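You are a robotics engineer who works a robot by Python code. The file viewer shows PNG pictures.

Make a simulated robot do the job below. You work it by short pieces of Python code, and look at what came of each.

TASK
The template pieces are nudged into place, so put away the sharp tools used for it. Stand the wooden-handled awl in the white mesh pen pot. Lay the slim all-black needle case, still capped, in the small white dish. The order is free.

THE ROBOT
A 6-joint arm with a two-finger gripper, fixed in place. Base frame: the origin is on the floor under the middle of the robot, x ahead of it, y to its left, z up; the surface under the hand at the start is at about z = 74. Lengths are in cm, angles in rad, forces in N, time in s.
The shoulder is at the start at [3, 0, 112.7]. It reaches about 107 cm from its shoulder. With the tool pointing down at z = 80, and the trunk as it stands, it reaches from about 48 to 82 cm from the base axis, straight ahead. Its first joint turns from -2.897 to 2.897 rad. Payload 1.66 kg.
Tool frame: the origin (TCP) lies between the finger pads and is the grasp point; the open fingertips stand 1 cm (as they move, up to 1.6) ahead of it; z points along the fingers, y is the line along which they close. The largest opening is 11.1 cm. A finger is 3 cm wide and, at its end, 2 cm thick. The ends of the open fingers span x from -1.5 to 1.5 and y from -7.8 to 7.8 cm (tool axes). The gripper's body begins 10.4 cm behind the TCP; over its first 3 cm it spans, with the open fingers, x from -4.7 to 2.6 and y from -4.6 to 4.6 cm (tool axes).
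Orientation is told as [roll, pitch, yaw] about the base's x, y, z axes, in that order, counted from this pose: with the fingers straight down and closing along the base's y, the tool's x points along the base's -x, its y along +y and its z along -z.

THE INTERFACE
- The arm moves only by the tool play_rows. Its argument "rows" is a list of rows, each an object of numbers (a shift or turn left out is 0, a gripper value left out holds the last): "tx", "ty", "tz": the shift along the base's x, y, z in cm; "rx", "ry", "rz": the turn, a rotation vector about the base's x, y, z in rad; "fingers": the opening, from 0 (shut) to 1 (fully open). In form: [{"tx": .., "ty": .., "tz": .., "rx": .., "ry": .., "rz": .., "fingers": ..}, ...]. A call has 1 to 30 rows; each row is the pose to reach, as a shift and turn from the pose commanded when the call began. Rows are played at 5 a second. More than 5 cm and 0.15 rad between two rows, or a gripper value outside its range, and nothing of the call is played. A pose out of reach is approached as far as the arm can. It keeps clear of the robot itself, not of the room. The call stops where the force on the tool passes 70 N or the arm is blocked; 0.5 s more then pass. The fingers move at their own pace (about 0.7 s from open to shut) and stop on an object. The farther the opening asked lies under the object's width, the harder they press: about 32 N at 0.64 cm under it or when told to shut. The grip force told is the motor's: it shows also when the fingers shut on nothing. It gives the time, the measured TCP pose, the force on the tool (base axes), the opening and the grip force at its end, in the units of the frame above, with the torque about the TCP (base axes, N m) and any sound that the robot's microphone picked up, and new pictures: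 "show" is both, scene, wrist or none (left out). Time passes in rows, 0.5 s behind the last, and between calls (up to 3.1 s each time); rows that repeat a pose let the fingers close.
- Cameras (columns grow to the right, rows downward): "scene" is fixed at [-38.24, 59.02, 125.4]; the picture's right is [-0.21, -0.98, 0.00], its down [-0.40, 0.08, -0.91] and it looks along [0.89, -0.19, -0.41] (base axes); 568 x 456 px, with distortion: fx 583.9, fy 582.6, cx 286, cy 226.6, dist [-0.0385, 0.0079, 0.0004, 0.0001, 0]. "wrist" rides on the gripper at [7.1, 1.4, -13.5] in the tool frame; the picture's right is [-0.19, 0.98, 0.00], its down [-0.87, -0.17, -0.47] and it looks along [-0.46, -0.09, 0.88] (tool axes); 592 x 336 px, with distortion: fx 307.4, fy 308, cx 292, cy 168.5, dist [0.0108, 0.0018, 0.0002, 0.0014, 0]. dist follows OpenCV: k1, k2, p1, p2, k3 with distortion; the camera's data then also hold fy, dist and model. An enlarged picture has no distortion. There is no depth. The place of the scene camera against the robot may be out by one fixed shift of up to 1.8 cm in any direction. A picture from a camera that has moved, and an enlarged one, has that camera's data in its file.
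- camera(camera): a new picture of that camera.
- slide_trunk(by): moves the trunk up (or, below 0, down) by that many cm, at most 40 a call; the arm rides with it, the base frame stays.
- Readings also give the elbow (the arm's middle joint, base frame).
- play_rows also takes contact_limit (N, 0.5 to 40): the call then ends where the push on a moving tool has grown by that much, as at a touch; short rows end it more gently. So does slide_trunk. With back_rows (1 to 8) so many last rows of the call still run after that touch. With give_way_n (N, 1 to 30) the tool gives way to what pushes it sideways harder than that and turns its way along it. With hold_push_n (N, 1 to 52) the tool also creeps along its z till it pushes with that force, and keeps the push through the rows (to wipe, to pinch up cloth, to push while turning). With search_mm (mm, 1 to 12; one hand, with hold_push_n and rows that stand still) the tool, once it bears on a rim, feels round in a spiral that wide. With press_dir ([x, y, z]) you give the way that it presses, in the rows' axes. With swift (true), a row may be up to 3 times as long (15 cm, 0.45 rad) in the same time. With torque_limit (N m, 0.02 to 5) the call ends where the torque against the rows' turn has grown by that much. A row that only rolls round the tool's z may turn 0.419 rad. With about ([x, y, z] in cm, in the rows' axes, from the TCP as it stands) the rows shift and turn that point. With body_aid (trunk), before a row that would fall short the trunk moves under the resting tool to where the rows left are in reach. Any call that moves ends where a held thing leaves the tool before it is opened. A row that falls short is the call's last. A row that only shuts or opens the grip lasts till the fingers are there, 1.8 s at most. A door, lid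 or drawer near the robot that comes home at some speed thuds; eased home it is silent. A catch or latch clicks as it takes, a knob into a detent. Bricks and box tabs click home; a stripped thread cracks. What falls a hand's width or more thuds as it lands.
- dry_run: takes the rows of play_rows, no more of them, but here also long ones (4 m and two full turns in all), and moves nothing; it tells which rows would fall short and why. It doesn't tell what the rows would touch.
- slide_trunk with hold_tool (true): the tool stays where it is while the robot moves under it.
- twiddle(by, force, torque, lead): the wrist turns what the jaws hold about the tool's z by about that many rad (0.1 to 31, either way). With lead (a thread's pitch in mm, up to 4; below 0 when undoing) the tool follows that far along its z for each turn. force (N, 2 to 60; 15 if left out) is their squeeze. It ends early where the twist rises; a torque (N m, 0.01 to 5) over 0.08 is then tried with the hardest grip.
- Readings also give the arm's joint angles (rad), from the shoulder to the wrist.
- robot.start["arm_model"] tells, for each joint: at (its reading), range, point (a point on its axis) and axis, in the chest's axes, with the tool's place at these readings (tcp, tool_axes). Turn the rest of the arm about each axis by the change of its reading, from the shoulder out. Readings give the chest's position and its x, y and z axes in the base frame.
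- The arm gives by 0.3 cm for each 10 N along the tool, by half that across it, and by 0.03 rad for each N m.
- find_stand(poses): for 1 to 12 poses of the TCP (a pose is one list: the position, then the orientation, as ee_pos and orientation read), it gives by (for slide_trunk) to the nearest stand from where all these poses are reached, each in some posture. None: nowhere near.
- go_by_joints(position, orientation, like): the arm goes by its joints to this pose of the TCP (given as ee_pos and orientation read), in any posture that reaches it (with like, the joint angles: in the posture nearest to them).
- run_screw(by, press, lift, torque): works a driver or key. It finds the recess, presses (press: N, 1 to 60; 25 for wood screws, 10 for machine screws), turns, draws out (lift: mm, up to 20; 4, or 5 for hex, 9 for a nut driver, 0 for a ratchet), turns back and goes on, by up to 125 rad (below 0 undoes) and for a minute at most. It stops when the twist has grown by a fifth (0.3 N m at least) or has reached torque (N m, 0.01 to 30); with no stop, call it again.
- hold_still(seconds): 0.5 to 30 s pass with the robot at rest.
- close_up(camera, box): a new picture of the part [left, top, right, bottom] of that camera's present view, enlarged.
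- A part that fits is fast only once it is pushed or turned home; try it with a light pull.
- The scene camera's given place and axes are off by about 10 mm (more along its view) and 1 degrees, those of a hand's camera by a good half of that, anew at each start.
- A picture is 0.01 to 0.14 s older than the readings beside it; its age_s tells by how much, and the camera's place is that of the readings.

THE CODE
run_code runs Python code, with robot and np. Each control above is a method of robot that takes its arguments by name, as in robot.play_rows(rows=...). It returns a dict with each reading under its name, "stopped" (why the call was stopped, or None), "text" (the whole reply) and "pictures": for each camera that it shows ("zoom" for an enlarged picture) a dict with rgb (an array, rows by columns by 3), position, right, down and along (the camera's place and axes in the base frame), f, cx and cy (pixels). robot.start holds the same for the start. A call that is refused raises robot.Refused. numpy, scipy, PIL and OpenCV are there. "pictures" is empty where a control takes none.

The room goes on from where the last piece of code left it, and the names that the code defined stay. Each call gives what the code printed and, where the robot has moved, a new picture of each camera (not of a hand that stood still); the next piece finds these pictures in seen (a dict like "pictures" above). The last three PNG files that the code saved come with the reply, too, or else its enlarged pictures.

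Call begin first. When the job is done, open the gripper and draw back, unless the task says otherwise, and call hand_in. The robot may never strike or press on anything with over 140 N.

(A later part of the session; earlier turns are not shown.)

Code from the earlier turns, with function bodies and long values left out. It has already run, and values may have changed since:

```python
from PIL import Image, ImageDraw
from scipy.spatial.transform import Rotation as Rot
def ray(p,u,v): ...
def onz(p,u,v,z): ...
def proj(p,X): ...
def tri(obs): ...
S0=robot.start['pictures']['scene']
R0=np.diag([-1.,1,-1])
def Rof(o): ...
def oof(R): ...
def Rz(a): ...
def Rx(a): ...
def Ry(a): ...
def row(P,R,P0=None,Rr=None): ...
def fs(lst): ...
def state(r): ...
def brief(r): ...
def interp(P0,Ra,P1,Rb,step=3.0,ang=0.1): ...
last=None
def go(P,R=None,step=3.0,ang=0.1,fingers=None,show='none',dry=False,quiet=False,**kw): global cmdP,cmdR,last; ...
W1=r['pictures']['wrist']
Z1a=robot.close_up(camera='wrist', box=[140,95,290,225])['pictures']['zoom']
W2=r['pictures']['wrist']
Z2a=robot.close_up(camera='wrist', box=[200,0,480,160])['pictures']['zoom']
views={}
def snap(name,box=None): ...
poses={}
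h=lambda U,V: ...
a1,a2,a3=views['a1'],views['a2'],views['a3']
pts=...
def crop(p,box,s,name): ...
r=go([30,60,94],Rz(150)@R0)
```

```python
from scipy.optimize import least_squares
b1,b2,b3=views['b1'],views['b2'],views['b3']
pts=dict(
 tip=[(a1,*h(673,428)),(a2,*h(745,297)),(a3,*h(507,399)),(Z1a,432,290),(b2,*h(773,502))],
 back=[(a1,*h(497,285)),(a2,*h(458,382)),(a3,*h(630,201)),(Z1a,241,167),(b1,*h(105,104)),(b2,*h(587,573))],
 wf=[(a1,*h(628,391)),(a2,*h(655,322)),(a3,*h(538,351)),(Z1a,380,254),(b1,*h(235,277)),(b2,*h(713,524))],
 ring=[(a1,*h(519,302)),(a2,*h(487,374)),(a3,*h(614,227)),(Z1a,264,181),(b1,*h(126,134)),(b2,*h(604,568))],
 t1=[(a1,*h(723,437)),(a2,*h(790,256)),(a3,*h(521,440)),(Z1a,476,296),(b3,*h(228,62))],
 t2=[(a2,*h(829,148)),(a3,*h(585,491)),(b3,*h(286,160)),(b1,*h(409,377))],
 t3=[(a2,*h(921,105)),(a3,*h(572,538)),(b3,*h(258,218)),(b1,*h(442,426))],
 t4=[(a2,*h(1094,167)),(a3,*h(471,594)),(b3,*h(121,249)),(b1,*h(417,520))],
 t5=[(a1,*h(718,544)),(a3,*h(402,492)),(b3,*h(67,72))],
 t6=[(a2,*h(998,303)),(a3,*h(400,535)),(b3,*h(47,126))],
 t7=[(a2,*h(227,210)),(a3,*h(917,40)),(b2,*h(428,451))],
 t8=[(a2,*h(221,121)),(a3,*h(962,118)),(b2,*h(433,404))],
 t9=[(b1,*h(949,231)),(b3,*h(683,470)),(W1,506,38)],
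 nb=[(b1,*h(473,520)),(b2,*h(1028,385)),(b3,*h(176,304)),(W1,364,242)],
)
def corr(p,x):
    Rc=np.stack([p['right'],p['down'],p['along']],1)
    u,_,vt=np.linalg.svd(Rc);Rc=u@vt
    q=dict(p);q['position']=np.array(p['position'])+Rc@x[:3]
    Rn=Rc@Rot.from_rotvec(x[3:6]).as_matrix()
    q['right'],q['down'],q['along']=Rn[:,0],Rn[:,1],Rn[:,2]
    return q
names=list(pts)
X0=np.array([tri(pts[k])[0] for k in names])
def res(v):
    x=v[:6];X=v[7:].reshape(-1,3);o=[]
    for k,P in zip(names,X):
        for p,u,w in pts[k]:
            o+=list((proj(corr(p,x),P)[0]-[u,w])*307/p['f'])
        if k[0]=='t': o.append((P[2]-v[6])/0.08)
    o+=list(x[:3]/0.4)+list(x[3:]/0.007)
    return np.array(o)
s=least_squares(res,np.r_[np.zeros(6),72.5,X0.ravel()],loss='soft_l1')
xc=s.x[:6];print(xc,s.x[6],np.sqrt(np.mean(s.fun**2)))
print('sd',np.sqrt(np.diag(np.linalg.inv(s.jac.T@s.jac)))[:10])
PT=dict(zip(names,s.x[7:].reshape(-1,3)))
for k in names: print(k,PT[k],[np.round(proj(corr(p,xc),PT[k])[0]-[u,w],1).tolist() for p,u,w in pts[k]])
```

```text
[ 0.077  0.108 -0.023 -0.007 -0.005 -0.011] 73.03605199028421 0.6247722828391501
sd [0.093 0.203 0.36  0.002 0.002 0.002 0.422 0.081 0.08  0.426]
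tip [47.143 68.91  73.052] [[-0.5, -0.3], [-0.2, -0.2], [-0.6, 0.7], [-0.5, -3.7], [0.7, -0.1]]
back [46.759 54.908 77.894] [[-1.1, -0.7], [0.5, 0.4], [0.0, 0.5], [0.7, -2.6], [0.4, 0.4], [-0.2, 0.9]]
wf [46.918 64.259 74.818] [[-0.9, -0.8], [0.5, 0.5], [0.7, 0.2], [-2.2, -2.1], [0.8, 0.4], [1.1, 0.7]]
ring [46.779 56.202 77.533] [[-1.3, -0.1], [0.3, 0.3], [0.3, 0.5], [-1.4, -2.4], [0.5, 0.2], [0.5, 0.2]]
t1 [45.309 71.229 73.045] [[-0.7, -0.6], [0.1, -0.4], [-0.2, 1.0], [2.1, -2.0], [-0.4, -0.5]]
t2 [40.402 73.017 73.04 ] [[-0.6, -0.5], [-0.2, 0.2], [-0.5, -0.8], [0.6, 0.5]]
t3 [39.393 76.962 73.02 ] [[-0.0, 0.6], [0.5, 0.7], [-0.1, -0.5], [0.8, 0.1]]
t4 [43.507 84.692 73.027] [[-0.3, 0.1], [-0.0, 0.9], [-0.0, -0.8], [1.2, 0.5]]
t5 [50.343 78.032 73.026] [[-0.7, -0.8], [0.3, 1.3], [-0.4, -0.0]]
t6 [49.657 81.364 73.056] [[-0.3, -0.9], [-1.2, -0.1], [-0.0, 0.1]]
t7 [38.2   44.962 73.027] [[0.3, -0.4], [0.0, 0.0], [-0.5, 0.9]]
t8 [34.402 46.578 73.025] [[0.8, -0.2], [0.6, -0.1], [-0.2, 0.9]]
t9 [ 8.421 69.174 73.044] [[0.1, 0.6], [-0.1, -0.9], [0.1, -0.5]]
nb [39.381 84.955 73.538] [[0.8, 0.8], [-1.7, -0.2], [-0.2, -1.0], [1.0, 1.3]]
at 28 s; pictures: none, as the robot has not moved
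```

```python
C=lambda p:corr(p,xc)
def fitcircle(obs,init,fixz=None):
    def f(v):
        z=v[2] if fixz is None else fixz
        o=[]
        for p,l in obs:
            for u,w in l:
                P=onz(C(p),u,w,z); o.append(np.hypot(P[0]-v[0],P[1]-v[1])-v[3])
        if fixz is not None:o.append(v[2]-fixz)
        return o
    s=least_squares(f,init); return s.x,np.abs(s.fun).max()
H=lambda l:[h(*q) for q in l]
dish=fitcircle([(a1,H([(364,232),(478,125),(607,248),(497,357),(400,155),(570,165),(400,315)])),
 (a2,H([(440,259),(480,451),(562,385),(380,275),(530,300),(420,435)])),
 (a3,H([(502,152),(638,15),(763,145),(636,282),(540,55),(728,55),(728,240)])),
 (b1,H([(249,95),(230,165),(120,188)])),(b2,H([(500,545),(570,492),(580,601)]))],[45,54,76,5.5])
print('dish rim',dish)
dishf=fitcircle([(a1,H([(424,235),(488,173),(558,238)])),(a3,H([(636,78),(701,145),(650,218)])),(a2,H([(397,340),(450,293)])),(b1,H([(215,95),(185,145)]))],[45,54,73.5,3])
print('dish floor',dishf)
pot=fitcircle([(b2,H([(320,255),(405,171),(512,268),(432,353),(350,195),(480,205)])),(b3,H([(760,240),(880,129),(965,205),(800,160),(800,308)])),
 (Z2a,[(103,195),(185,117),(263,200),(185,277)])],[22,53,83,4.2])
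print('pot rim',pot)
potb=fitcircle([(b2,H([(450,132),(530,205),(500,152),(405,148)])),(b3,H([(721,187),(805,101),(750,125),(745,240)])),(a3,H([(1013,355),(1120,257),(1050,290)])),(Z2a,[(185,93),(250,150)])],[22,53,73.5,4.2])
print('pot base',potb)
cA=tri([(C(b1),*h(596,188)),(C(b2),*h(666,265)),(C(b3),*h(579,233)),(C(a1),*h(984,105))]);cB=tri([(C(b1),*h(608,306)),(C(b2),*h(781,252)),(C(b3),*h(490,298)),(C(a1),*h(1036,226))])
print(cA,cB)
def circ(c,n=60):
    t=np.linspace(0,2*np.pi,n);return np.stack([c[0]+c[3]*np.cos(t),c[1]+c[3]*np.sin(t),np.full(n,c[2])],1)
def overlay(p,curves,name,s=2,cor=True):
    q=C(p) if cor else p
    im=Image.fromarray(p['rgb']);im=im.resize((im.width*s,im.height*s),Image.BICUBIC);d=ImageDraw.Draw(im)
    for c in curves:
        for u,v in (proj(q,c)+.5)*s-.5: d.ellipse([u-1,v-1,u+1,v+1],fill=(0,255,0))
    im.save(name)
cv=[circ(dish[0]),circ(dishf[0]),circ(pot[0]),circ(potb[0]),np.array([cA[0],cB[0]])]
overlay(b2,cv,'o1.png');overlay(a3,cv,'o2.png')
z=robot.close_up(camera='wrist',box=[225,95,315,170])
```

```text
dish rim (array([47.022, 54.022, 75.329,  5.452]), np.float64(0.4137312221165903))
dish floor (array([47.081, 54.035, 73.858,  3.176]), np.float64(0.15790960644813534))
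pot rim (array([21.458, 52.208, 82.668,  4.115]), np.float64(0.13796018655916154))
pot base (array([21.388, 52.192, 73.417,  4.066]), np.float64(0.2560735540826231))
(array([26.831, 63.244, 73.854]), [0.11, 0.12, 0.03, 0.05]) (array([27.249, 69.89 , 73.925]), [0.1, 0.05, 0.04, 0.11])
at 28 s; pictures: o1.png, o2.png
```

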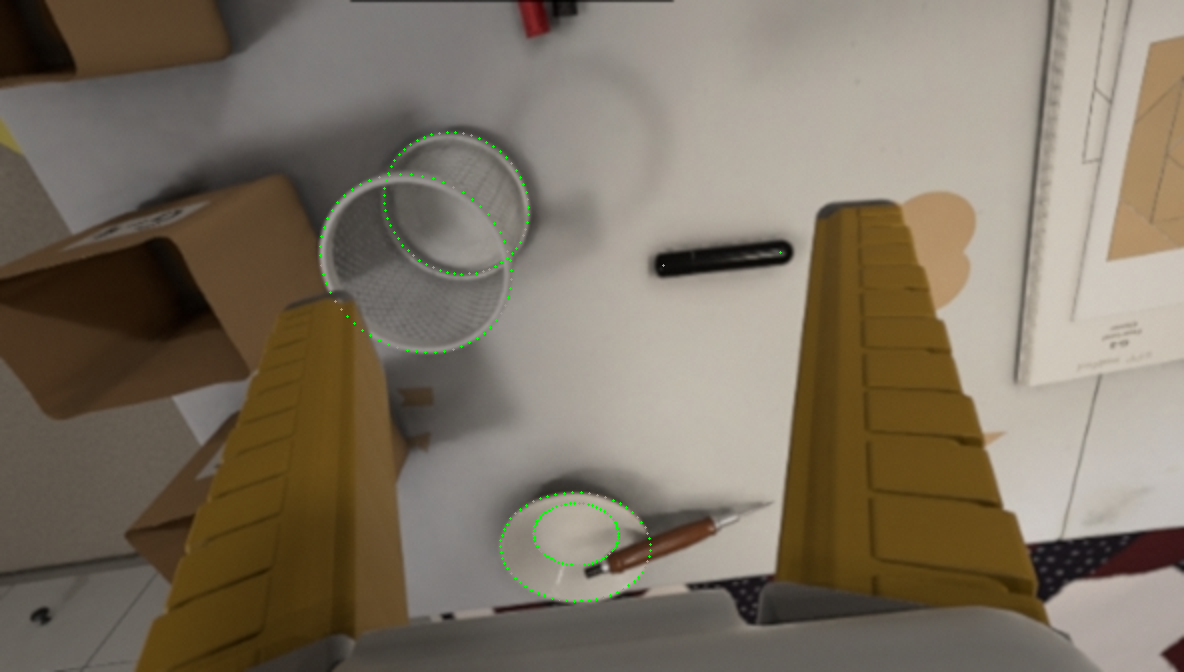

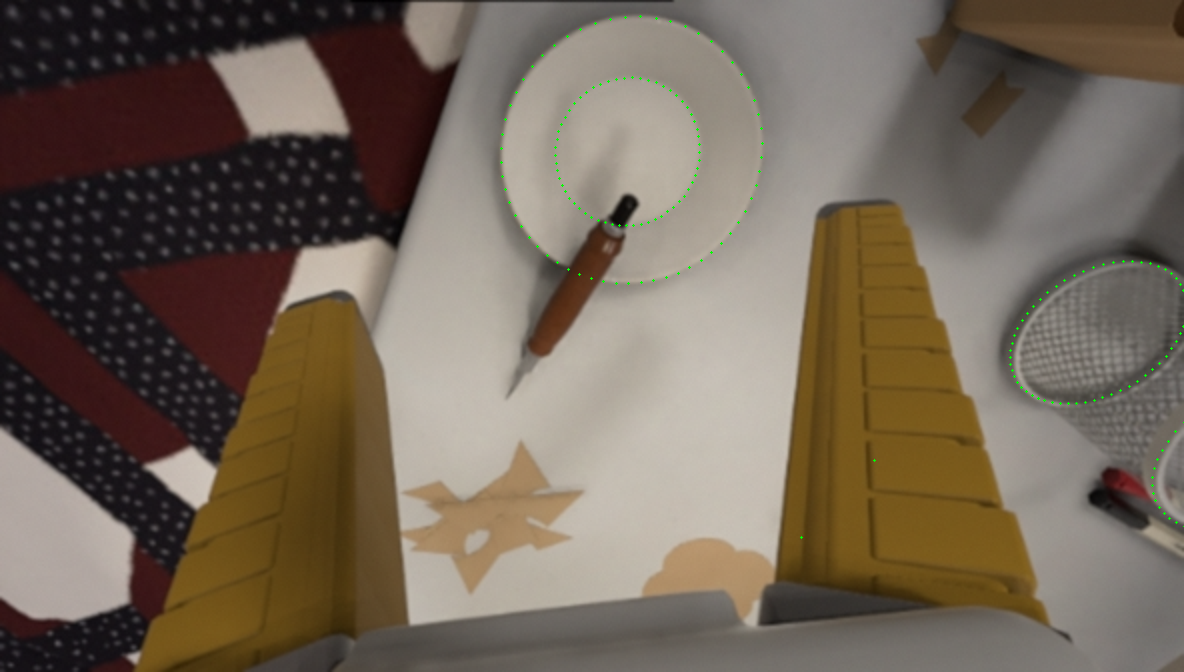

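```python
def onplane(p,u,v,az):
    o,d=ray(p,u,v);n=np.array([-np.sin(az),np.cos(az),0]);t=((np.array([3,0,0])-o)@n)/(d@n);return o+t*d
for (u,v),az,el in [((451,163),.895,[23.37,25.61,131.09]),((483,128),1.148,[14.22,24.99,138.25]),((540,85),1.117,[12.71,19.39,143.09])]:
    print(onplane(S0,u,v,az),el)
# boxes
print('G5 corners',tri([(S0,277,269),(C(W2),112,106)]),tri([(S0,338,258),(C(W2),15,12)]),tri([(S0,277,269),(C(W1),147,48)]))
for z in (84,85,86):
    print(z,[onz(S0,*q,z).round(1).tolist() for q in [(277,269),(338,258),(357,277),(293,290),(298,316),(370,305),(390,331),(312,345)]])
ad=(PT['tip']-PT['back']);L=np.linalg.norm(ad);ad/=L;print(L,ad,np.degrees(np.arcsin(ad[2])),np.degrees(np.arctan2(ad[1],ad[0])))
awl_az=np.degrees(np.arctan2(ad[1],ad[0]))
def Rlean(az,beta):  # fingers lean toward azimuth az by beta, camera on the far-from-az side
    return Rz(az)@Ry(-beta)@R0
print(Rlean(awl_az,40))
for b in (30,35,40,45):
    print(b,fs([([46.8,57,77.8],Rlean(awl_az,b))]))
for az in (0,30,60,70,90,120,150,180):
    print(az,[fs([([21.4,52.2,85],Rlean(az,b)),([21.4,52.2,98],Rlean(az,b))]) for b in (-30,-20,-10)])
```

```text
[ 23.494  25.562 103.879] [23.37, 25.61, 131.09]
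[ 15.122  26.941 110.378] [14.22, 24.99, 138.25]
[ 13.763  22.068 114.88 ] [12.71, 19.39, 143.09]
G5 corners (array([37.499, 44.223, 84.102]), [0.11, 0.11]) (array([38.439, 34.181, 84.521]), [0.39, 0.39]) (array([37.731, 44.078, 84.031]), [0.21, 0.21])
84 [[37.8, 44.3, 84.0], [39.3, 34.3, 84.0], [32.9, 33.3, 84.0], [31.2, 43.3, 84.0], [24.5, 44.1, 84.0], [25.1, 34.1, 84.0], [18.8, 33.7, 84.0], [17.9, 43.9, 84.0]]
85 [[35.9, 44.6, 85.0], [37.5, 34.9, 85.0], [31.2, 34.0, 85.0], [29.5, 43.7, 85.0], [23.0, 44.5, 85.0], [23.6, 34.7, 85.0], [17.4, 34.3, 85.0], [16.6, 44.3, 85.0]]
86 [[34.1, 45.0, 86.0], [35.6, 35.5, 86.0], [29.5, 34.6, 86.0], [27.8, 44.1, 86.0], [21.5, 44.8, 86.0], [22.1, 35.3, 86.0], [16.0, 34.9, 86.0], [15.2, 44.7, 86.0]]
14.82067037990419 [ 0.026  0.945 -0.327] -19.069639967474984 88.4317238508833
[[-0.021 -1.     0.018]
 [-0.766  0.027  0.643]
 [-0.643  0.    -0.766]]
30 by: 0.0
35 by: 0.0
40 by: 0.0
45 by: 0.0
0 ['by: 0.0', 'by: 0.0', 'by: 0.0']
30 ['by: 0.0', 'by: 0.0', 'by: 0.0']
60 ['by: None', 'by: 0.0', 'by: 0.0']
70 ['by: None', 'by: 0.0', 'by: 0.0']
90 ['by: None', 'by: 0.0', 'by: 0.0']
120 ['by: 0.0', 'by: 0.0', 'by: 0.0']
150 ['by: 10.0', 'by: 0.0', 'by: 0.0']
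180 ['by: 10.0', 'by: 10.0', 'by: 0.0']
at 28 s; pictures: scene, wrist
```

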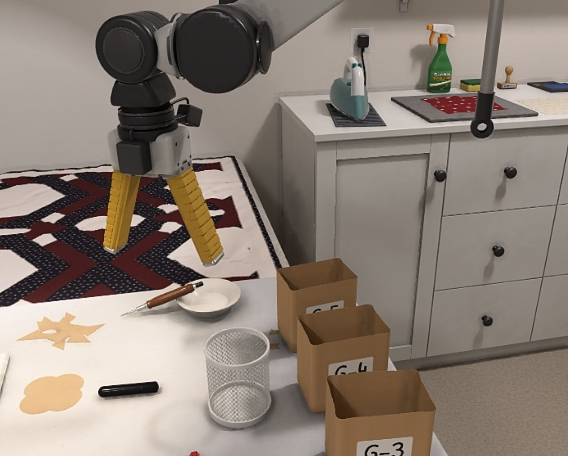

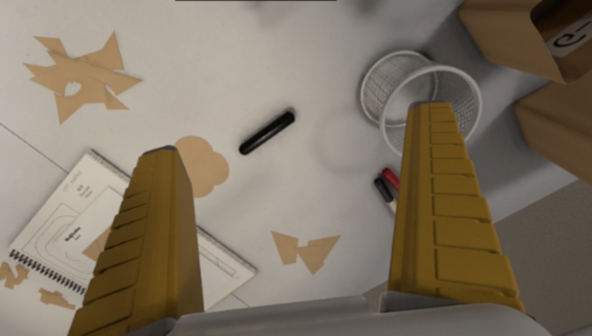

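```python
r=go([36,62,94],Rz(90)@R0)
r=robot.slide_trunk(by=-10,hold_tool=True);brief(r);cmdP,cmdR=state(r)
r=go([36,62,84],Rz(90)@R0)
def grip(gap,n=5,show='none'):
    global last
    a=dict(rows=[dict(fingers=float(np.clip(gap/11.1,0,1)))]*n)
    if show!='none':a['show']=show
    r=robot.play_rows(**a);last=r;brief(r);return r
r=grip(0,show='both');snap('f0');poses['f0']=state(r)
Zf0=robot.close_up(camera='scene',box=[90,210,220,340])['pictures']['zoom'];Image.fromarray(Zf0['rgb']).save('zf0.png')
r=grip(3.0,show='both');snap('f3');poses['f3']=state(r)
```

```text
{'stopped': None, 'time': 30.9, 'ee_pos': [35.96, 62.12, 93.96], 'orientation': [0.005, 0.009, 1.568], 'ft_force': [0.7, 0.6, 0.1], 'moment': [0.0, 0.0, 0.01], 'finger_gap': 11.04, 'gripper_force': 0.0, 'joint angles': [-1.082, 0.929, 0.0, 2.058, 0.0, 1.581, -0.485], 'elbow': [17.02, 26.37, 135.01], 'trunk travel left (down, up)': [-12.5, 46.5]}
{'stopped': None, 'time': 32.9, 'ee_pos': [35.98, 62.03, 94.15], 'orientation': [0.003, 0.007, 1.57], 'ft_force': [0.2, 0.4, 0.9], 'moment': [0.03, 0.01, 0.02], 'finger_gap': 11.04, 'gripper_force': 0.3, 'joint angles': [-1.082, 0.815, 0.0, 1.85, 0.0, 1.58, -0.487], 'elbow': [15.69, 24.14, 128.49], 'trunk travel left (down, up)': [-2.5, 56.5]}
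{'stopped': None, 'time': 34.2, 'ee_pos': [36.11, 61.96, 83.76], 'orientation': [0.003, -0.003, 1.571], 'ft_force': [0.4, 0.6, 0.1], 'moment': [0.04, -0.02, 0.01], 'finger_gap': 11.04, 'gripper_force': 0.0, 'joint angles': [-1.08, 0.927, 0.0, 2.077, 0.002, 1.569, -0.49], 'elbow': [17.12, 26.16, 125.23], 'trunk travel left (down, up)': [-2.5, 56.5]}
{'stopped': None, 'time': 36.3, 'ee_pos': [36.11, 61.96, 83.77], 'orientation': [0.003, -0.001, 1.571], 'ft_force': [-0.5, 0.0, -0.7], 'moment': [0.01, -0.04, 0.02], 'finger_gap': 0.0, 'gripper_force': 22.8, 'joint angles': [-1.08, 0.925, 0.0, 2.077, 0.002, 1.569, -0.49], 'elbow': [17.12, 26.16, 125.23], 'trunk travel left (down, up)': [-2.5, 56.5]}
{'stopped': None, 'time': 38.1, 'ee_pos': [36.11, 61.96, 83.77], 'orientation': [0.003, -0.001, 1.571], 'ft_force': [-0.4, -0.5, 1.0], 'moment': [-0.01, 0.03, 0.05], 'finger_gap': 3.05, 'gripper_force': 2.0, 'joint angles': [-1.08, 0.925, 0.0, 2.077, 0.002, 1.569, -0.49], 'elbow': [17.12, 26.16, 125.23], 'trunk travel left (down, up)': [-2.5, 56.5]}
at 38 s; pictures: scene, wrist, f0.png, zf0.png, f3.png
```

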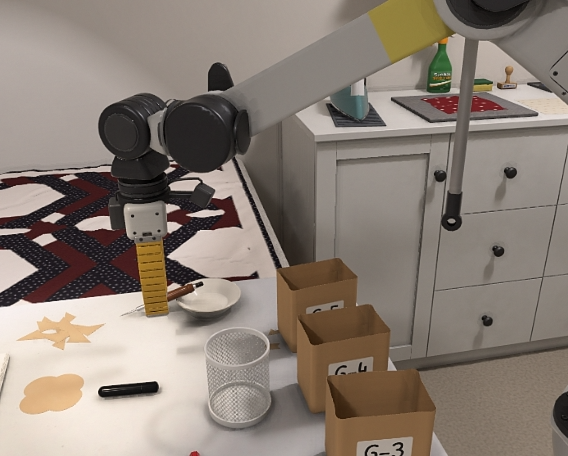

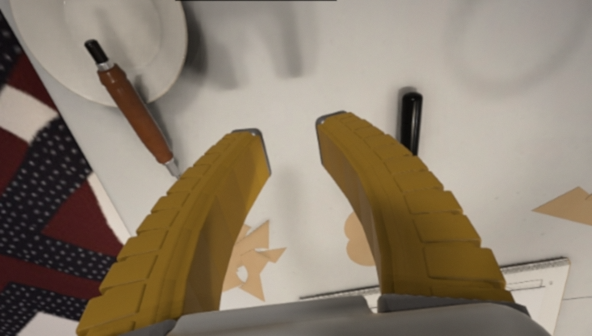

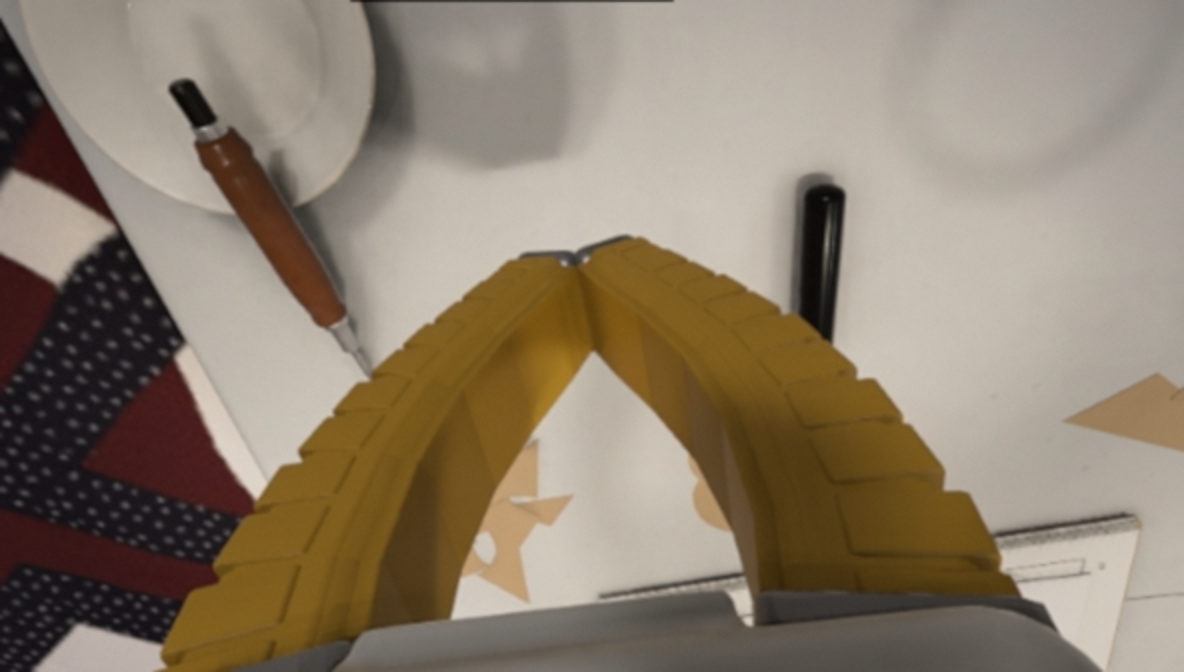

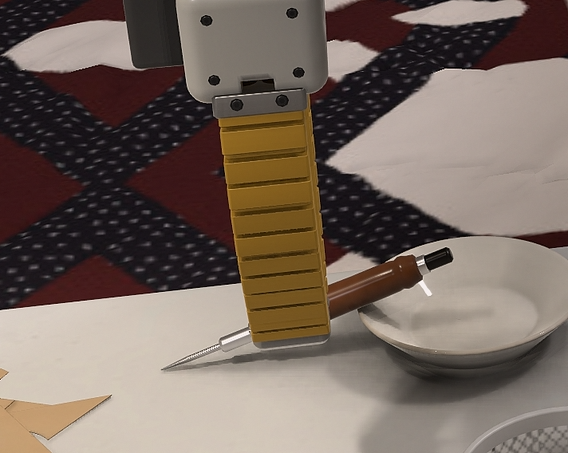

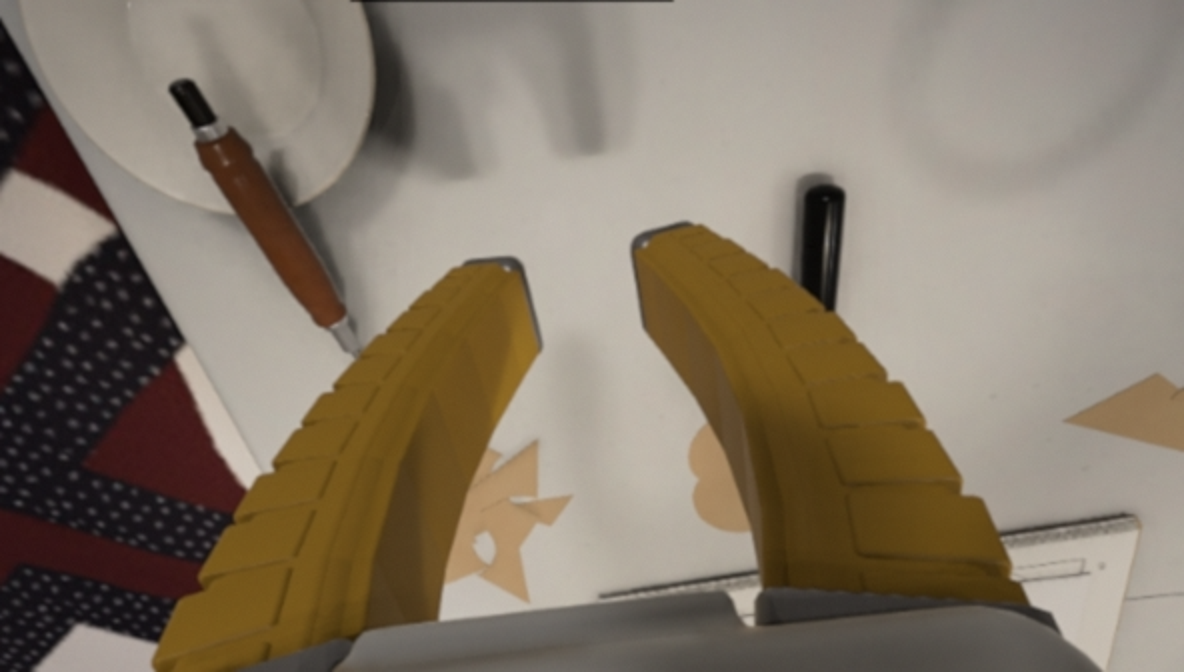

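```python
def intool(p,pose,u,v,xt=None,yt=None):
    o,d=ray(C(p),u,v);P,R=pose;o=R.T@(o-P);d=R.T@d
    t=(xt-o[0])/d[0] if xt is not None else (yt-o[1])/d[1]
    return o+t*d
f0,f3=views['f0'],views['f3']
print('shut far edge');
for q in [(594,350),(560,393),(530,432),(497,480),(463,570),(630,388),(690,455),(735,535)]: print(q,intool(f0,poses['f0'],*h(*q),xt=-1.5))
print('near',intool(f0,poses['f0'],*h(577,262),xt=1.5),intool(f0,poses['f0'],*h(577,262),yt=0),intool(f0,poses['f0'],*h(594,350),yt=0))
print('gap3 far edge')
for q in [(542,347),(515,392),(490,432),(462,500),(644,328),(680,375),(715,428),(745,500)]: print(q,intool(f3,poses['f3'],*h(*q),xt=-1.5))
for q in [(520,262),(632,242)]: print(q,intool(f3,poses['f3'],*h(*q),xt=1.5))
r=go([36,62,77],Rz(90)@R0)
r=go([36,62,73.4],step=0.15,contact_limit=3,show='both')
snap('touch');poses['touch']=state(r)
rr=robot.hold_still(seconds=1);brief(rr)
r=go(cmdP+[0,0,3]);
```

```text
shut far edge
(594, 350) [-1.5    0.141  1.34 ]
(560, 393) [-1.5   -0.743 -0.574]
(530, 432) [-1.5   -1.393 -2.032]
(497, 480) [-1.5   -1.977 -3.558]
(463, 570) [-1.5   -2.288 -5.867]
(630, 388) [-1.5    1.038 -0.822]
(690, 455) [-1.5    2.13  -3.607]
(735, 535) [-1.5    2.593 -5.837]
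near [1.5   0.253 0.47 ] [0.48  0.    3.106] [-2.313 -0.     2.778]
gap3 far edge
(542, 347) [-1.5   -1.387  1.982]
(515, 392) [-1.5   -1.95  -0.217]
(490, 432) [-1.5   -2.385 -1.812]
(462, 500) [-1.5   -2.651 -4.039]
(644, 328) [-1.5    1.621  2.15 ]
(680, 375) [-1.5    2.317 -0.587]
(715, 428) [-1.5    2.785 -2.856]
(745, 500) [-1.5    2.945 -5.061]
(520, 262) [ 1.5   -1.24   1.139]
(632, 242) [1.5   1.66  1.179]
{'stopped': None, 'time': 39.2, 'ee_pos': [36.01, 61.85, 76.77], 'orientation': [0.003, -0.003, 1.571], 'ft_force': [0.7, 0.2, 0.5], 'moment': [0.0, 0.02, 0.0], 'finger_gap': 3.05, 'gripper_force': 1.1, 'joint angles': [-1.08, 1.037, 0.0, 2.199, 0.002, 1.569, -0.49], 'elbow': [18.19, 28.33, 121.97], 'trunk travel left (down, up)': [-2.5, 56.5]}
time: 42.0
ee_pos: [36.03, 61.95, 75.41]
orientation: [0.003, -0.001, 1.571]
ft_force: [-0.2, 0.7, 0.2]
moment: [-0.01, -0.03, 0.01]
finger_gap: 3.07
gripper_force: 1.9
joint angles: [-1.082, 1.056, 0.0, 2.218, 0.002, 1.569, -0.489]
elbow: [18.19, 28.99, 121.17]
joints allow a turn about the tool's z of: [3.491, -2.443]
trunk travel left (down, up): [-2.7, 56.3]
chest position: [0.01, 0.03, 102.93]
chest axes: [[1.0, 0.0, 0.0], [0.0, 1.0, 0.0], [0.0, 0.0, 1.0]]
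stopped in row 11: the force on the tool changed by as much as was asked; the commanded pose now lies on the row's line, as far along as the tool got
{'stopped': None, 'time': 43.0, 'ee_pos': [36.03, 61.95, 75.41], 'orientation': [0.003, -0.001, 1.571], 'ft_force': [0.2, 1.1, -0.2], 'moment': [0.0, -0.02, 0.02], 'finger_gap': 3.07, 'gripper_force': 1.9, 'joint angles': [-1.08, 1.056, 0.0, 2.218, 0.002, 1.569, -0.489], 'elbow': [18.19, 28.99, 121.17], 'trunk travel left (down, up)': [-2.7, 56.3]}
{'stopped': None, 'time': 43.6, 'ee_pos': [35.91, 61.94, 78.57], 'orientation': [0.003, -0.001, 1.571], 'ft_force': [-0.8, 0.1, -0.1], 'moment': [-0.01, 0.02, 0.02], 'finger_gap': 3.07, 'gripper_force': 1.8, 'joint angles': [-1.082, 1.004, 0.0, 2.169, 0.002, 1.569, -0.487], 'elbow': [17.62, 28.1, 123.17], 'trunk travel left (down, up)': [-2.7, 56.3]}
at 44 s; pictures: scene, wrist, touch.png
```

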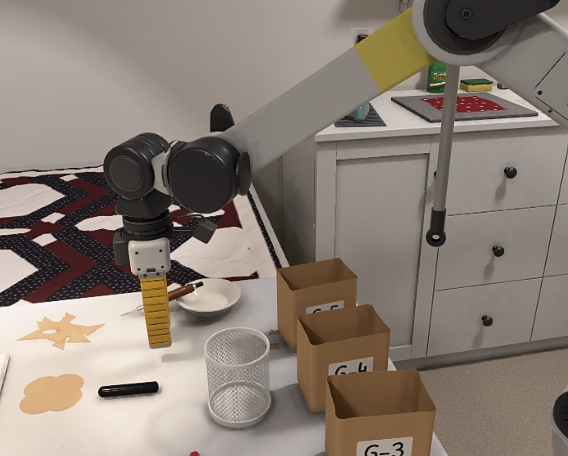

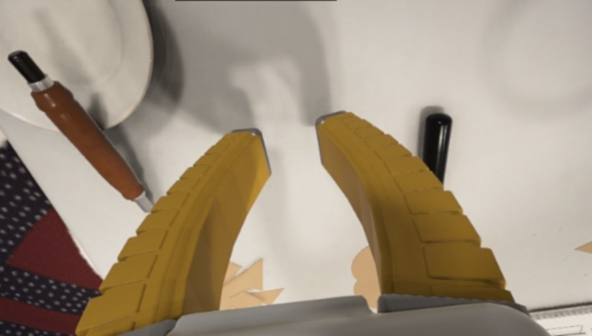

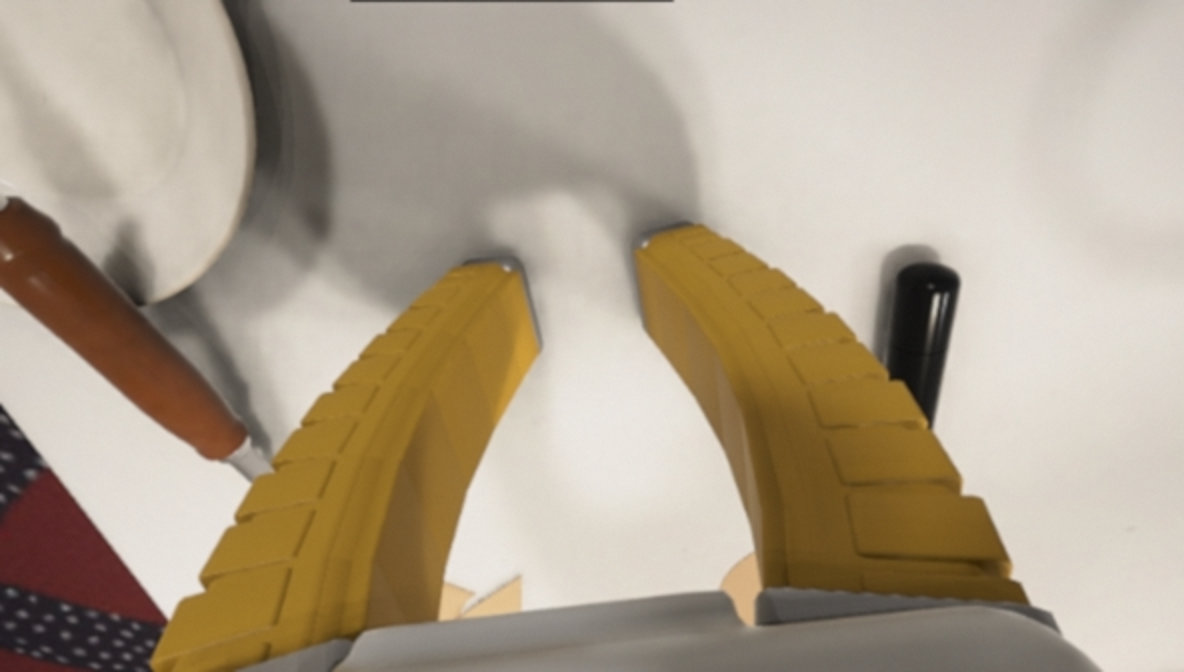

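```python
r=go([36,62,75.7],step=1)
for z in np.arange(75.5,73.9,-0.15):
    r=go([36,62,z],step=0.2,quiet=True)
    rr=robot.hold_still(seconds=0.8);print(round(z,2),rr['ee_pos'],rr['ft_force'],rr['finger_gap'])
    if rr['ft_force'][2]>3: break
snap('touch');poses['touch']=state(rr)
r=go(cmdP+[0,0,4]);
```

```text
{'stopped': None, 'time': 44.5, 'ee_pos': [35.84, 61.94, 75.76], 'orientation': [0.003, -0.001, 1.571], 'ft_force': [-0.1, -0.3, 0.0], 'moment': [0.01, -0.01, -0.03], 'finger_gap': 3.07, 'gripper_force': 2.1, 'joint angles': [-1.082, 1.051, 0.0, 2.217, 0.002, 1.569, -0.487], 'elbow': [18.31, 28.77, 121.57], 'trunk travel left (down, up)': [-2.7, 56.3]}
75.5 [35.85, 61.97, 75.52] [-0.5, 0.0, 0.2] 3.07
75.35 [35.93, 62.05, 75.48] [-0.9, 0.6, 3.0] 3.08
75.2 [35.95, 62.05, 75.46] [-1.5, 0.7, 8.7] 3.12
time: 49.4
ee_pos: [35.96, 61.92, 77.4]
orientation: [0.003, -0.001, 1.571]
ft_force: [-0.6, 0.7, 0.5]
moment: [0.02, -0.02, 0.0]
finger_gap: 3.03
gripper_force: 1.8
joint angles: [-1.08, 1.028, 0.0, 2.189, 0.002, 1.569, -0.489]
elbow: [18.22, 28.08, 122.18]
joints allow a turn about the tool's z of: [3.491, -2.443]
trunk travel left (down, up): [-2.7, 56.3]
chest position: [-0.02, -0.01, 102.92]
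chest axes: [[1.0, 0.0, 0.0003], [0.0, 1.0, 0.0005], [-0.0003, -0.0005, 1.0]]
stopped in row 2: the held thing left the tool; the commanded pose is now the measured one
at 49 s; pictures: scene, wrist, touch.png
```

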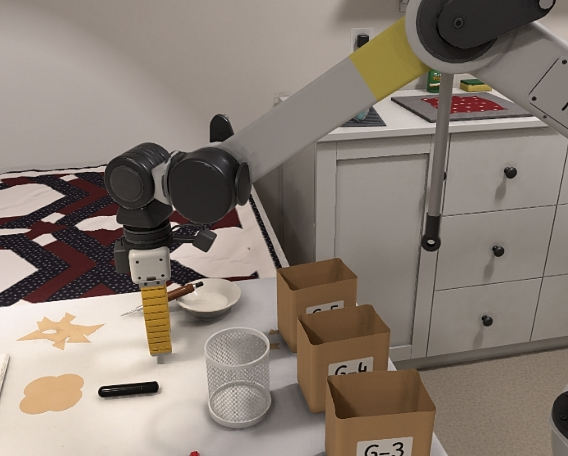

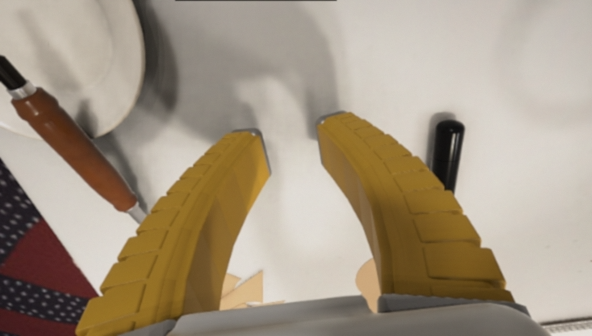

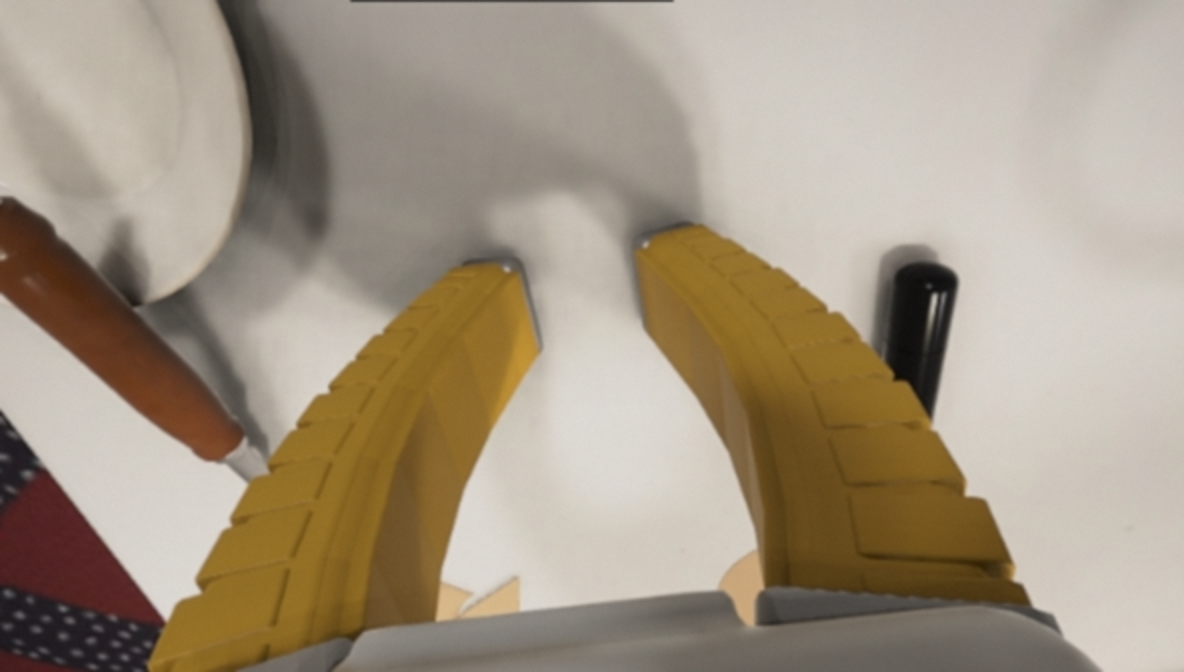

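```python
r=go([36,62,84],Rz(90)@R0)
tv=views['touch']
pts['back'].append((f3,*h(181,86)));pts['ring'].append((f3,*h(210,132)));pts['wf']+= [(f3,*h(332,319)),(tv,*h(228,447))]
pts['t3'].append((f3,*h(573,495)));pts['t2'].append((f3,*h(539,439)));pts['t4'].append((f3,*h(528,603)))
pts['t10']=[(f3,*h(1062,421)),(b3,*h(542,462)),(W1,475,118)]
pts['t2'].append((tv,*h(520,575)))
names=list(pts)
X0=np.array([tri(pts[k])[0] for k in names])
def res(v):
    x=v[:6];X=v[7:].reshape(-1,3);o=[]
    for k,P in zip(names,X):
        for p,u,w in pts[k]:
            o+=list((proj(corr(p,x),P)[0]-[u,w])*307/p['f'])
        if k[0]=='t': o.append((P[2]-v[6])/0.08)
    o+=list(x[:3]/0.4)+list(x[3:]/0.007)+[(v[6]-74.0)/sig]
    return np.array(o)
for sig in (10,0.08):
    s=least_squares(res,np.r_[np.zeros(6),73.5,X0.ravel()],loss='soft_l1')
    xc=s.x[:6];print(xc,s.x[6],np.sqrt(np.mean(s.fun**2)))
PT=dict(zip(names,s.x[7:].reshape(-1,3)))
for k in names: print(k,PT[k],[np.round(proj(corr(p,xc),PT[k])[0]-[u,w],1).tolist() for p,u,w in pts[k]])
for q in [(542,347),(515,392),(490,432),(644,328),(680,375)]: print(q,intool(f3,poses['f3'],*h(*q),xt=-1.5))
for q in [(520,262),(632,242)]: print(q,intool(f3,poses['f3'],*h(*q),xt=1.5))
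```

```text
{'stopped': None, 'time': 50.5, 'ee_pos': [35.98, 62.16, 83.63], 'orientation': [0.003, -0.001, 1.571], 'ft_force': [0.5, 0.4, -0.1], 'moment': [0.01, -0.02, 0.0], 'finger_gap': 3.03, 'gripper_force': 1.4, 'joint angles': [-1.082, 0.93, 0.0, 2.072, 0.002, 1.569, -0.489], 'elbow': [16.83, 26.37, 125.32], 'trunk travel left (down, up)': [-2.7, 56.3]}
[ 0.102  0.098 -0.174 -0.009 -0.005 -0.011] 73.22964504592021 0.702279395593994
[ 0.105  0.443 -0.829 -0.009 -0.005 -0.011] 73.98873121680847 0.714462994948372
tip [47.12  68.904 73.998] [[-0.4, -0.2], [-0.3, -0.1], [-0.6, 1.0], [-0.4, -3.9], [0.7, -0.2]]
back [46.748 54.927 78.79 ] [[-1.0, -0.3], [0.5, 0.4], [-0.2, 1.1], [1.0, -2.5], [0.4, 0.9], [-0.2, 0.5], [0.0, -1.0]]
wf [46.928 64.278 75.735] [[-1.1, -0.4], [0.6, 0.8], [0.4, 0.5], [-2.2, -2.0], [0.7, 0.8], [1.1, 0.7], [0.7, -0.9], [-0.2, 0.0]]
ring [46.75  56.239 78.428] [[-0.9, 0.2], [0.5, 0.2], [0.2, 1.3], [-0.5, -2.3], [0.9, 0.8], [0.7, -0.2], [-0.5, -2.2]]
t1 [45.289 71.215 73.991] [[-0.7, -0.5], [-0.1, -0.2], [-0.1, 1.2], [2.1, -2.3], [-0.6, -0.3]]
t2 [40.388 73.03  74.   ] [[-0.3, -0.4], [-0.2, 0.5], [-0.8, -0.4], [0.5, 0.8], [-0.4, -1.6], [0.2, -0.0]]
t3 [39.391 76.957 73.982] [[0.2, 0.9], [0.5, 0.9], [-0.3, -0.3], [0.7, 0.3], [0.2, -1.4]]
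t4 [43.513 84.672 73.992] [[-0.1, 0.5], [-0.1, 1.0], [-0.3, -0.7], [1.0, 0.5], [0.9, -1.6]]
t5 [50.323 77.988 73.977] [[-0.8, -1.0], [0.5, 1.3], [-0.5, 0.0]]
t6 [49.634 81.331 74.005] [[-0.5, -0.7], [-1.1, -0.1], [-0.1, 0.3]]
t7 [38.199 44.973 73.962] [[0.1, -0.1], [0.1, 0.3], [-0.5, 0.9]]
t8 [34.398 46.588 73.958] [[0.4, 0.0], [0.7, 0.2], [-0.2, 0.9]]
t9 [ 8.448 69.153 73.998] [[-0.0, 0.6], [-0.1, -1.0], [0.2, -0.6]]
nb [39.379 84.956 74.459] [[0.8, 0.7], [-1.7, -0.2], [-0.2, -0.8], [1.0, 1.1]]
t10 [15.539 76.483 73.998] [[0.1, -0.8], [-0.4, -0.7], [0.9, 0.8]]
(542, 347) [-1.5   -1.374  1.18 ]
(515, 392) [-1.5   -1.94  -1.024]
(490, 432) [-1.5   -2.378 -2.624]
(644, 328) [-1.5    1.651  1.349]
(680, 375) [-1.5    2.354 -1.394]
(520, 262) [ 1.5   -1.234  0.389]
(632, 242) [1.5   1.692 0.428]
at 50 s; pictures: scene, wrist
```

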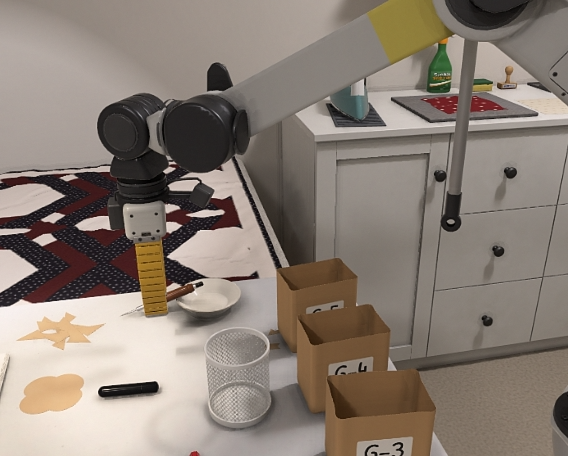

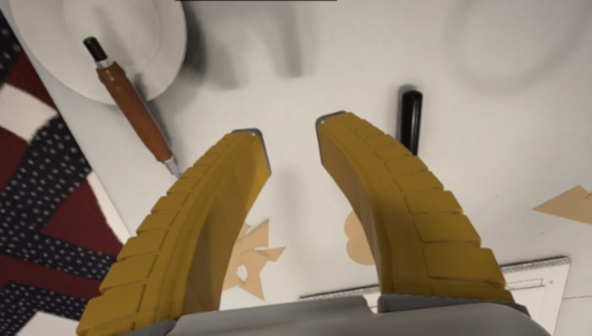

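```python
r=go([42,58,92],Rz(90)@R0)
r=robot.slide_trunk(by=10,hold_tool=True);brief(r);cmdP,cmdR=state(r)
ad=(PT['tip']-PT['back']);L=np.linalg.norm(ad);ad/=L
awl_az=np.degrees(np.arctan2(ad[1],ad[0]))
Rg=Rlean(awl_az,40)
Gpt=PT['tip']-ad*11.8
Pg=Gpt-Rg@np.array([0.1,0,1.1])
print(Gpt,Pg)
Ppre=Pg-Rg[:,2]*7+[0,0,2]
go(Ppre+[0,0,6],Rg,dry=True);go(Pg,Rg,dry=True)
r=go(Ppre+[0,0,6],Rg,fingers=4/11.1)
r=go(Ppre,Rg,step=1.5)
r=robot.hold_still(seconds=0.5);snap('p1');poses['p1']=state(r)
def awlpts(n=30): return np.array([PT['tip']-ad*s for s in np.linspace(0,L,n)])
overlay(views['p1'],[awlpts()],'p1.png')
```

```text
{'stopped': None, 'time': 51.8, 'ee_pos': [42.11, 57.85, 91.95], 'orientation': [0.004, -0.003, 1.571], 'ft_force': [0.1, 0.0, -0.3], 'moment': [0.0, 0.03, -0.01], 'finger_gap': 3.03, 'gripper_force': 1.1, 'joint angles': [-0.974, 0.819, 0.0, 1.913, 0.005, 1.569, -0.595], 'elbow': [18.24, 22.42, 128.62], 'trunk travel left (down, up)': [-2.7, 56.3]}
{'stopped': None, 'time': 53.8, 'ee_pos': [42.11, 57.86, 91.79], 'orientation': [0.003, -0.001, 1.571], 'ft_force': [0.0, -0.1, 0.1], 'moment': [0.02, -0.02, -0.01], 'finger_gap': 3.03, 'gripper_force': 1.8, 'joint angles': [-0.976, 0.942, 0.0, 2.114, 0.002, 1.569, -0.595], 'elbow': [19.94, 25.13, 134.44], 'trunk travel left (down, up)': [-12.7, 46.3]}
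[46.823 57.745 77.824] [46.806 57.115 78.73 ]
every row is in reach
every row is in reach
{'stopped': None, 'time': 55.6, 'ee_pos': [46.81, 52.71, 92.34], 'orientation': [-0.011, -0.698, 1.547], 'ft_force': [-0.4, 0.6, -0.1], 'moment': [0.02, 0.0, -0.04], 'finger_gap': 3.99, 'gripper_force': 1.3, 'joint angles': [-0.705, 0.778, 0.0, 2.512, 0.553, 1.121, -0.969], 'elbow': [23.01, 17.07, 139.43], 'trunk travel left (down, up)': [-12.7, 46.3]}
{'stopped': None, 'time': 56.9, 'ee_pos': [46.67, 52.76, 86.25], 'orientation': [-0.008, -0.697, 1.547], 'ft_force': [-0.1, 0.2, 0.3], 'moment': [0.01, -0.02, -0.03], 'finger_gap': 3.99, 'gripper_force': 1.9, 'joint angles': [-0.705, 0.916, 0.0, 2.628, 0.553, 1.122, -0.969], 'elbow': [25.58, 19.18, 135.47], 'trunk travel left (down, up)': [-12.7, 46.3]}
at 57 s; pictures: scene, wrist, p1.png
```

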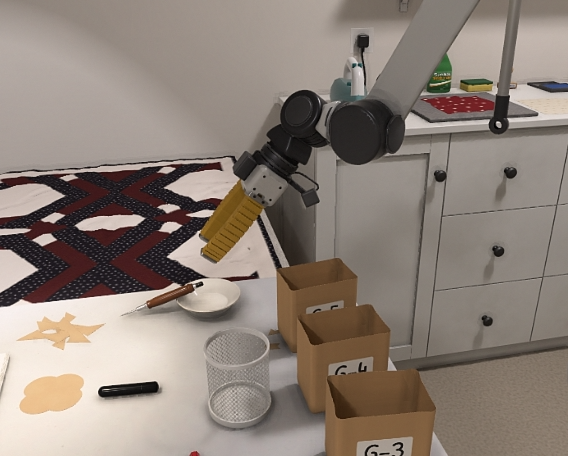

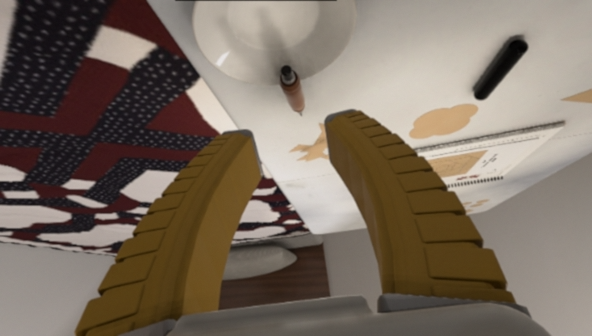

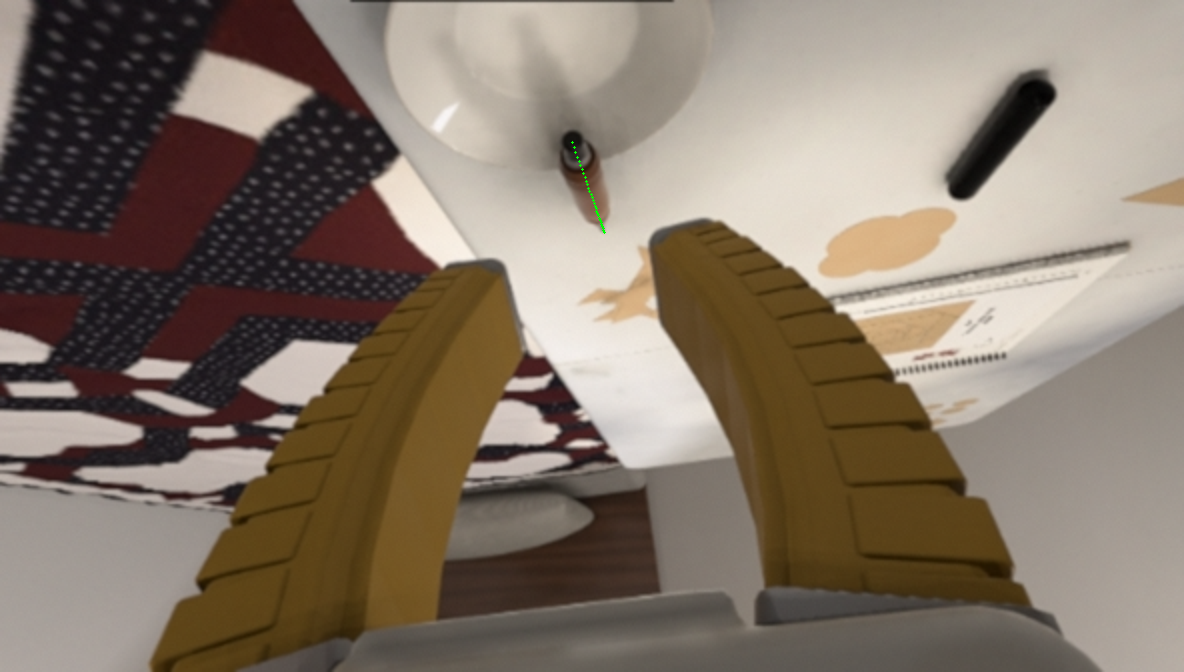

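```python
Pg2=Pg+[0.15,0,0]
r=go(Pg2-Rg[:,2]*3+[0,0,0.5],Rg,step=1,contact_limit=4)
r=go(Pg2,Rg,step=0.4,contact_limit=4)
r=robot.hold_still(seconds=0.5);brief(r);snap('p2');poses['p2']=state(r)
P,R=state(r);print('grip pt in tool',R.T@(Gpt-P))
overlay(views['p2'],[awlpts(15)],'p2.png')
Zs=robot.close_up(camera='scene',box=[130,235,250,331])['pictures']['zoom'];Image.fromarray(Zs['rgb']).save('zs.png')
```

```text
{'stopped': None, 'time': 60.0, 'ee_pos': [46.94, 55.17, 81.61], 'orientation': [-0.01, -0.695, 1.549], 'ft_force': [0.4, 0.4, 0.0], 'moment': [0.02, -0.01, -0.02], 'finger_gap': 3.99, 'gripper_force': 1.6, 'joint angles': [-0.735, 1.047, 0.0, 2.658, 0.539, 1.108, -0.941], 'elbow': [27.02, 21.71, 131.46], 'trunk travel left (down, up)': [-12.7, 46.3]}
{'stopped': None, 'time': 62.2, 'ee_pos': [47.07, 57.17, 78.81], 'orientation': [-0.01, -0.695, 1.549], 'ft_force': [-0.5, -0.1, -0.1], 'moment': [-0.02, -0.04, 0.01], 'finger_gap': 3.99, 'gripper_force': 2.0, 'joint angles': [-0.759, 1.131, 0.0, 2.66, 0.529, 1.096, -0.918], 'elbow': [27.48, 23.31, 128.32], 'trunk travel left (down, up)': [-12.7, 46.3]}
{'stopped': None, 'time': 62.7, 'ee_pos': [47.07, 57.16, 78.82], 'orientation': [-0.01, -0.695, 1.549], 'ft_force': [-0.1, 0.3, 0.0], 'moment': [-0.03, 0.03, 0.0], 'finger_gap': 3.99, 'gripper_force': 1.6, 'joint angles': [-0.759, 1.131, 0.0, 2.662, 0.529, 1.096, -0.916], 'elbow': [27.71, 23.36, 128.68], 'trunk travel left (down, up)': [-12.7, 46.3]}
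grip pt in tool [0.193 0.271 1.134]
at 63 s; pictures: scene, wrist, p2.png, zs.png
```

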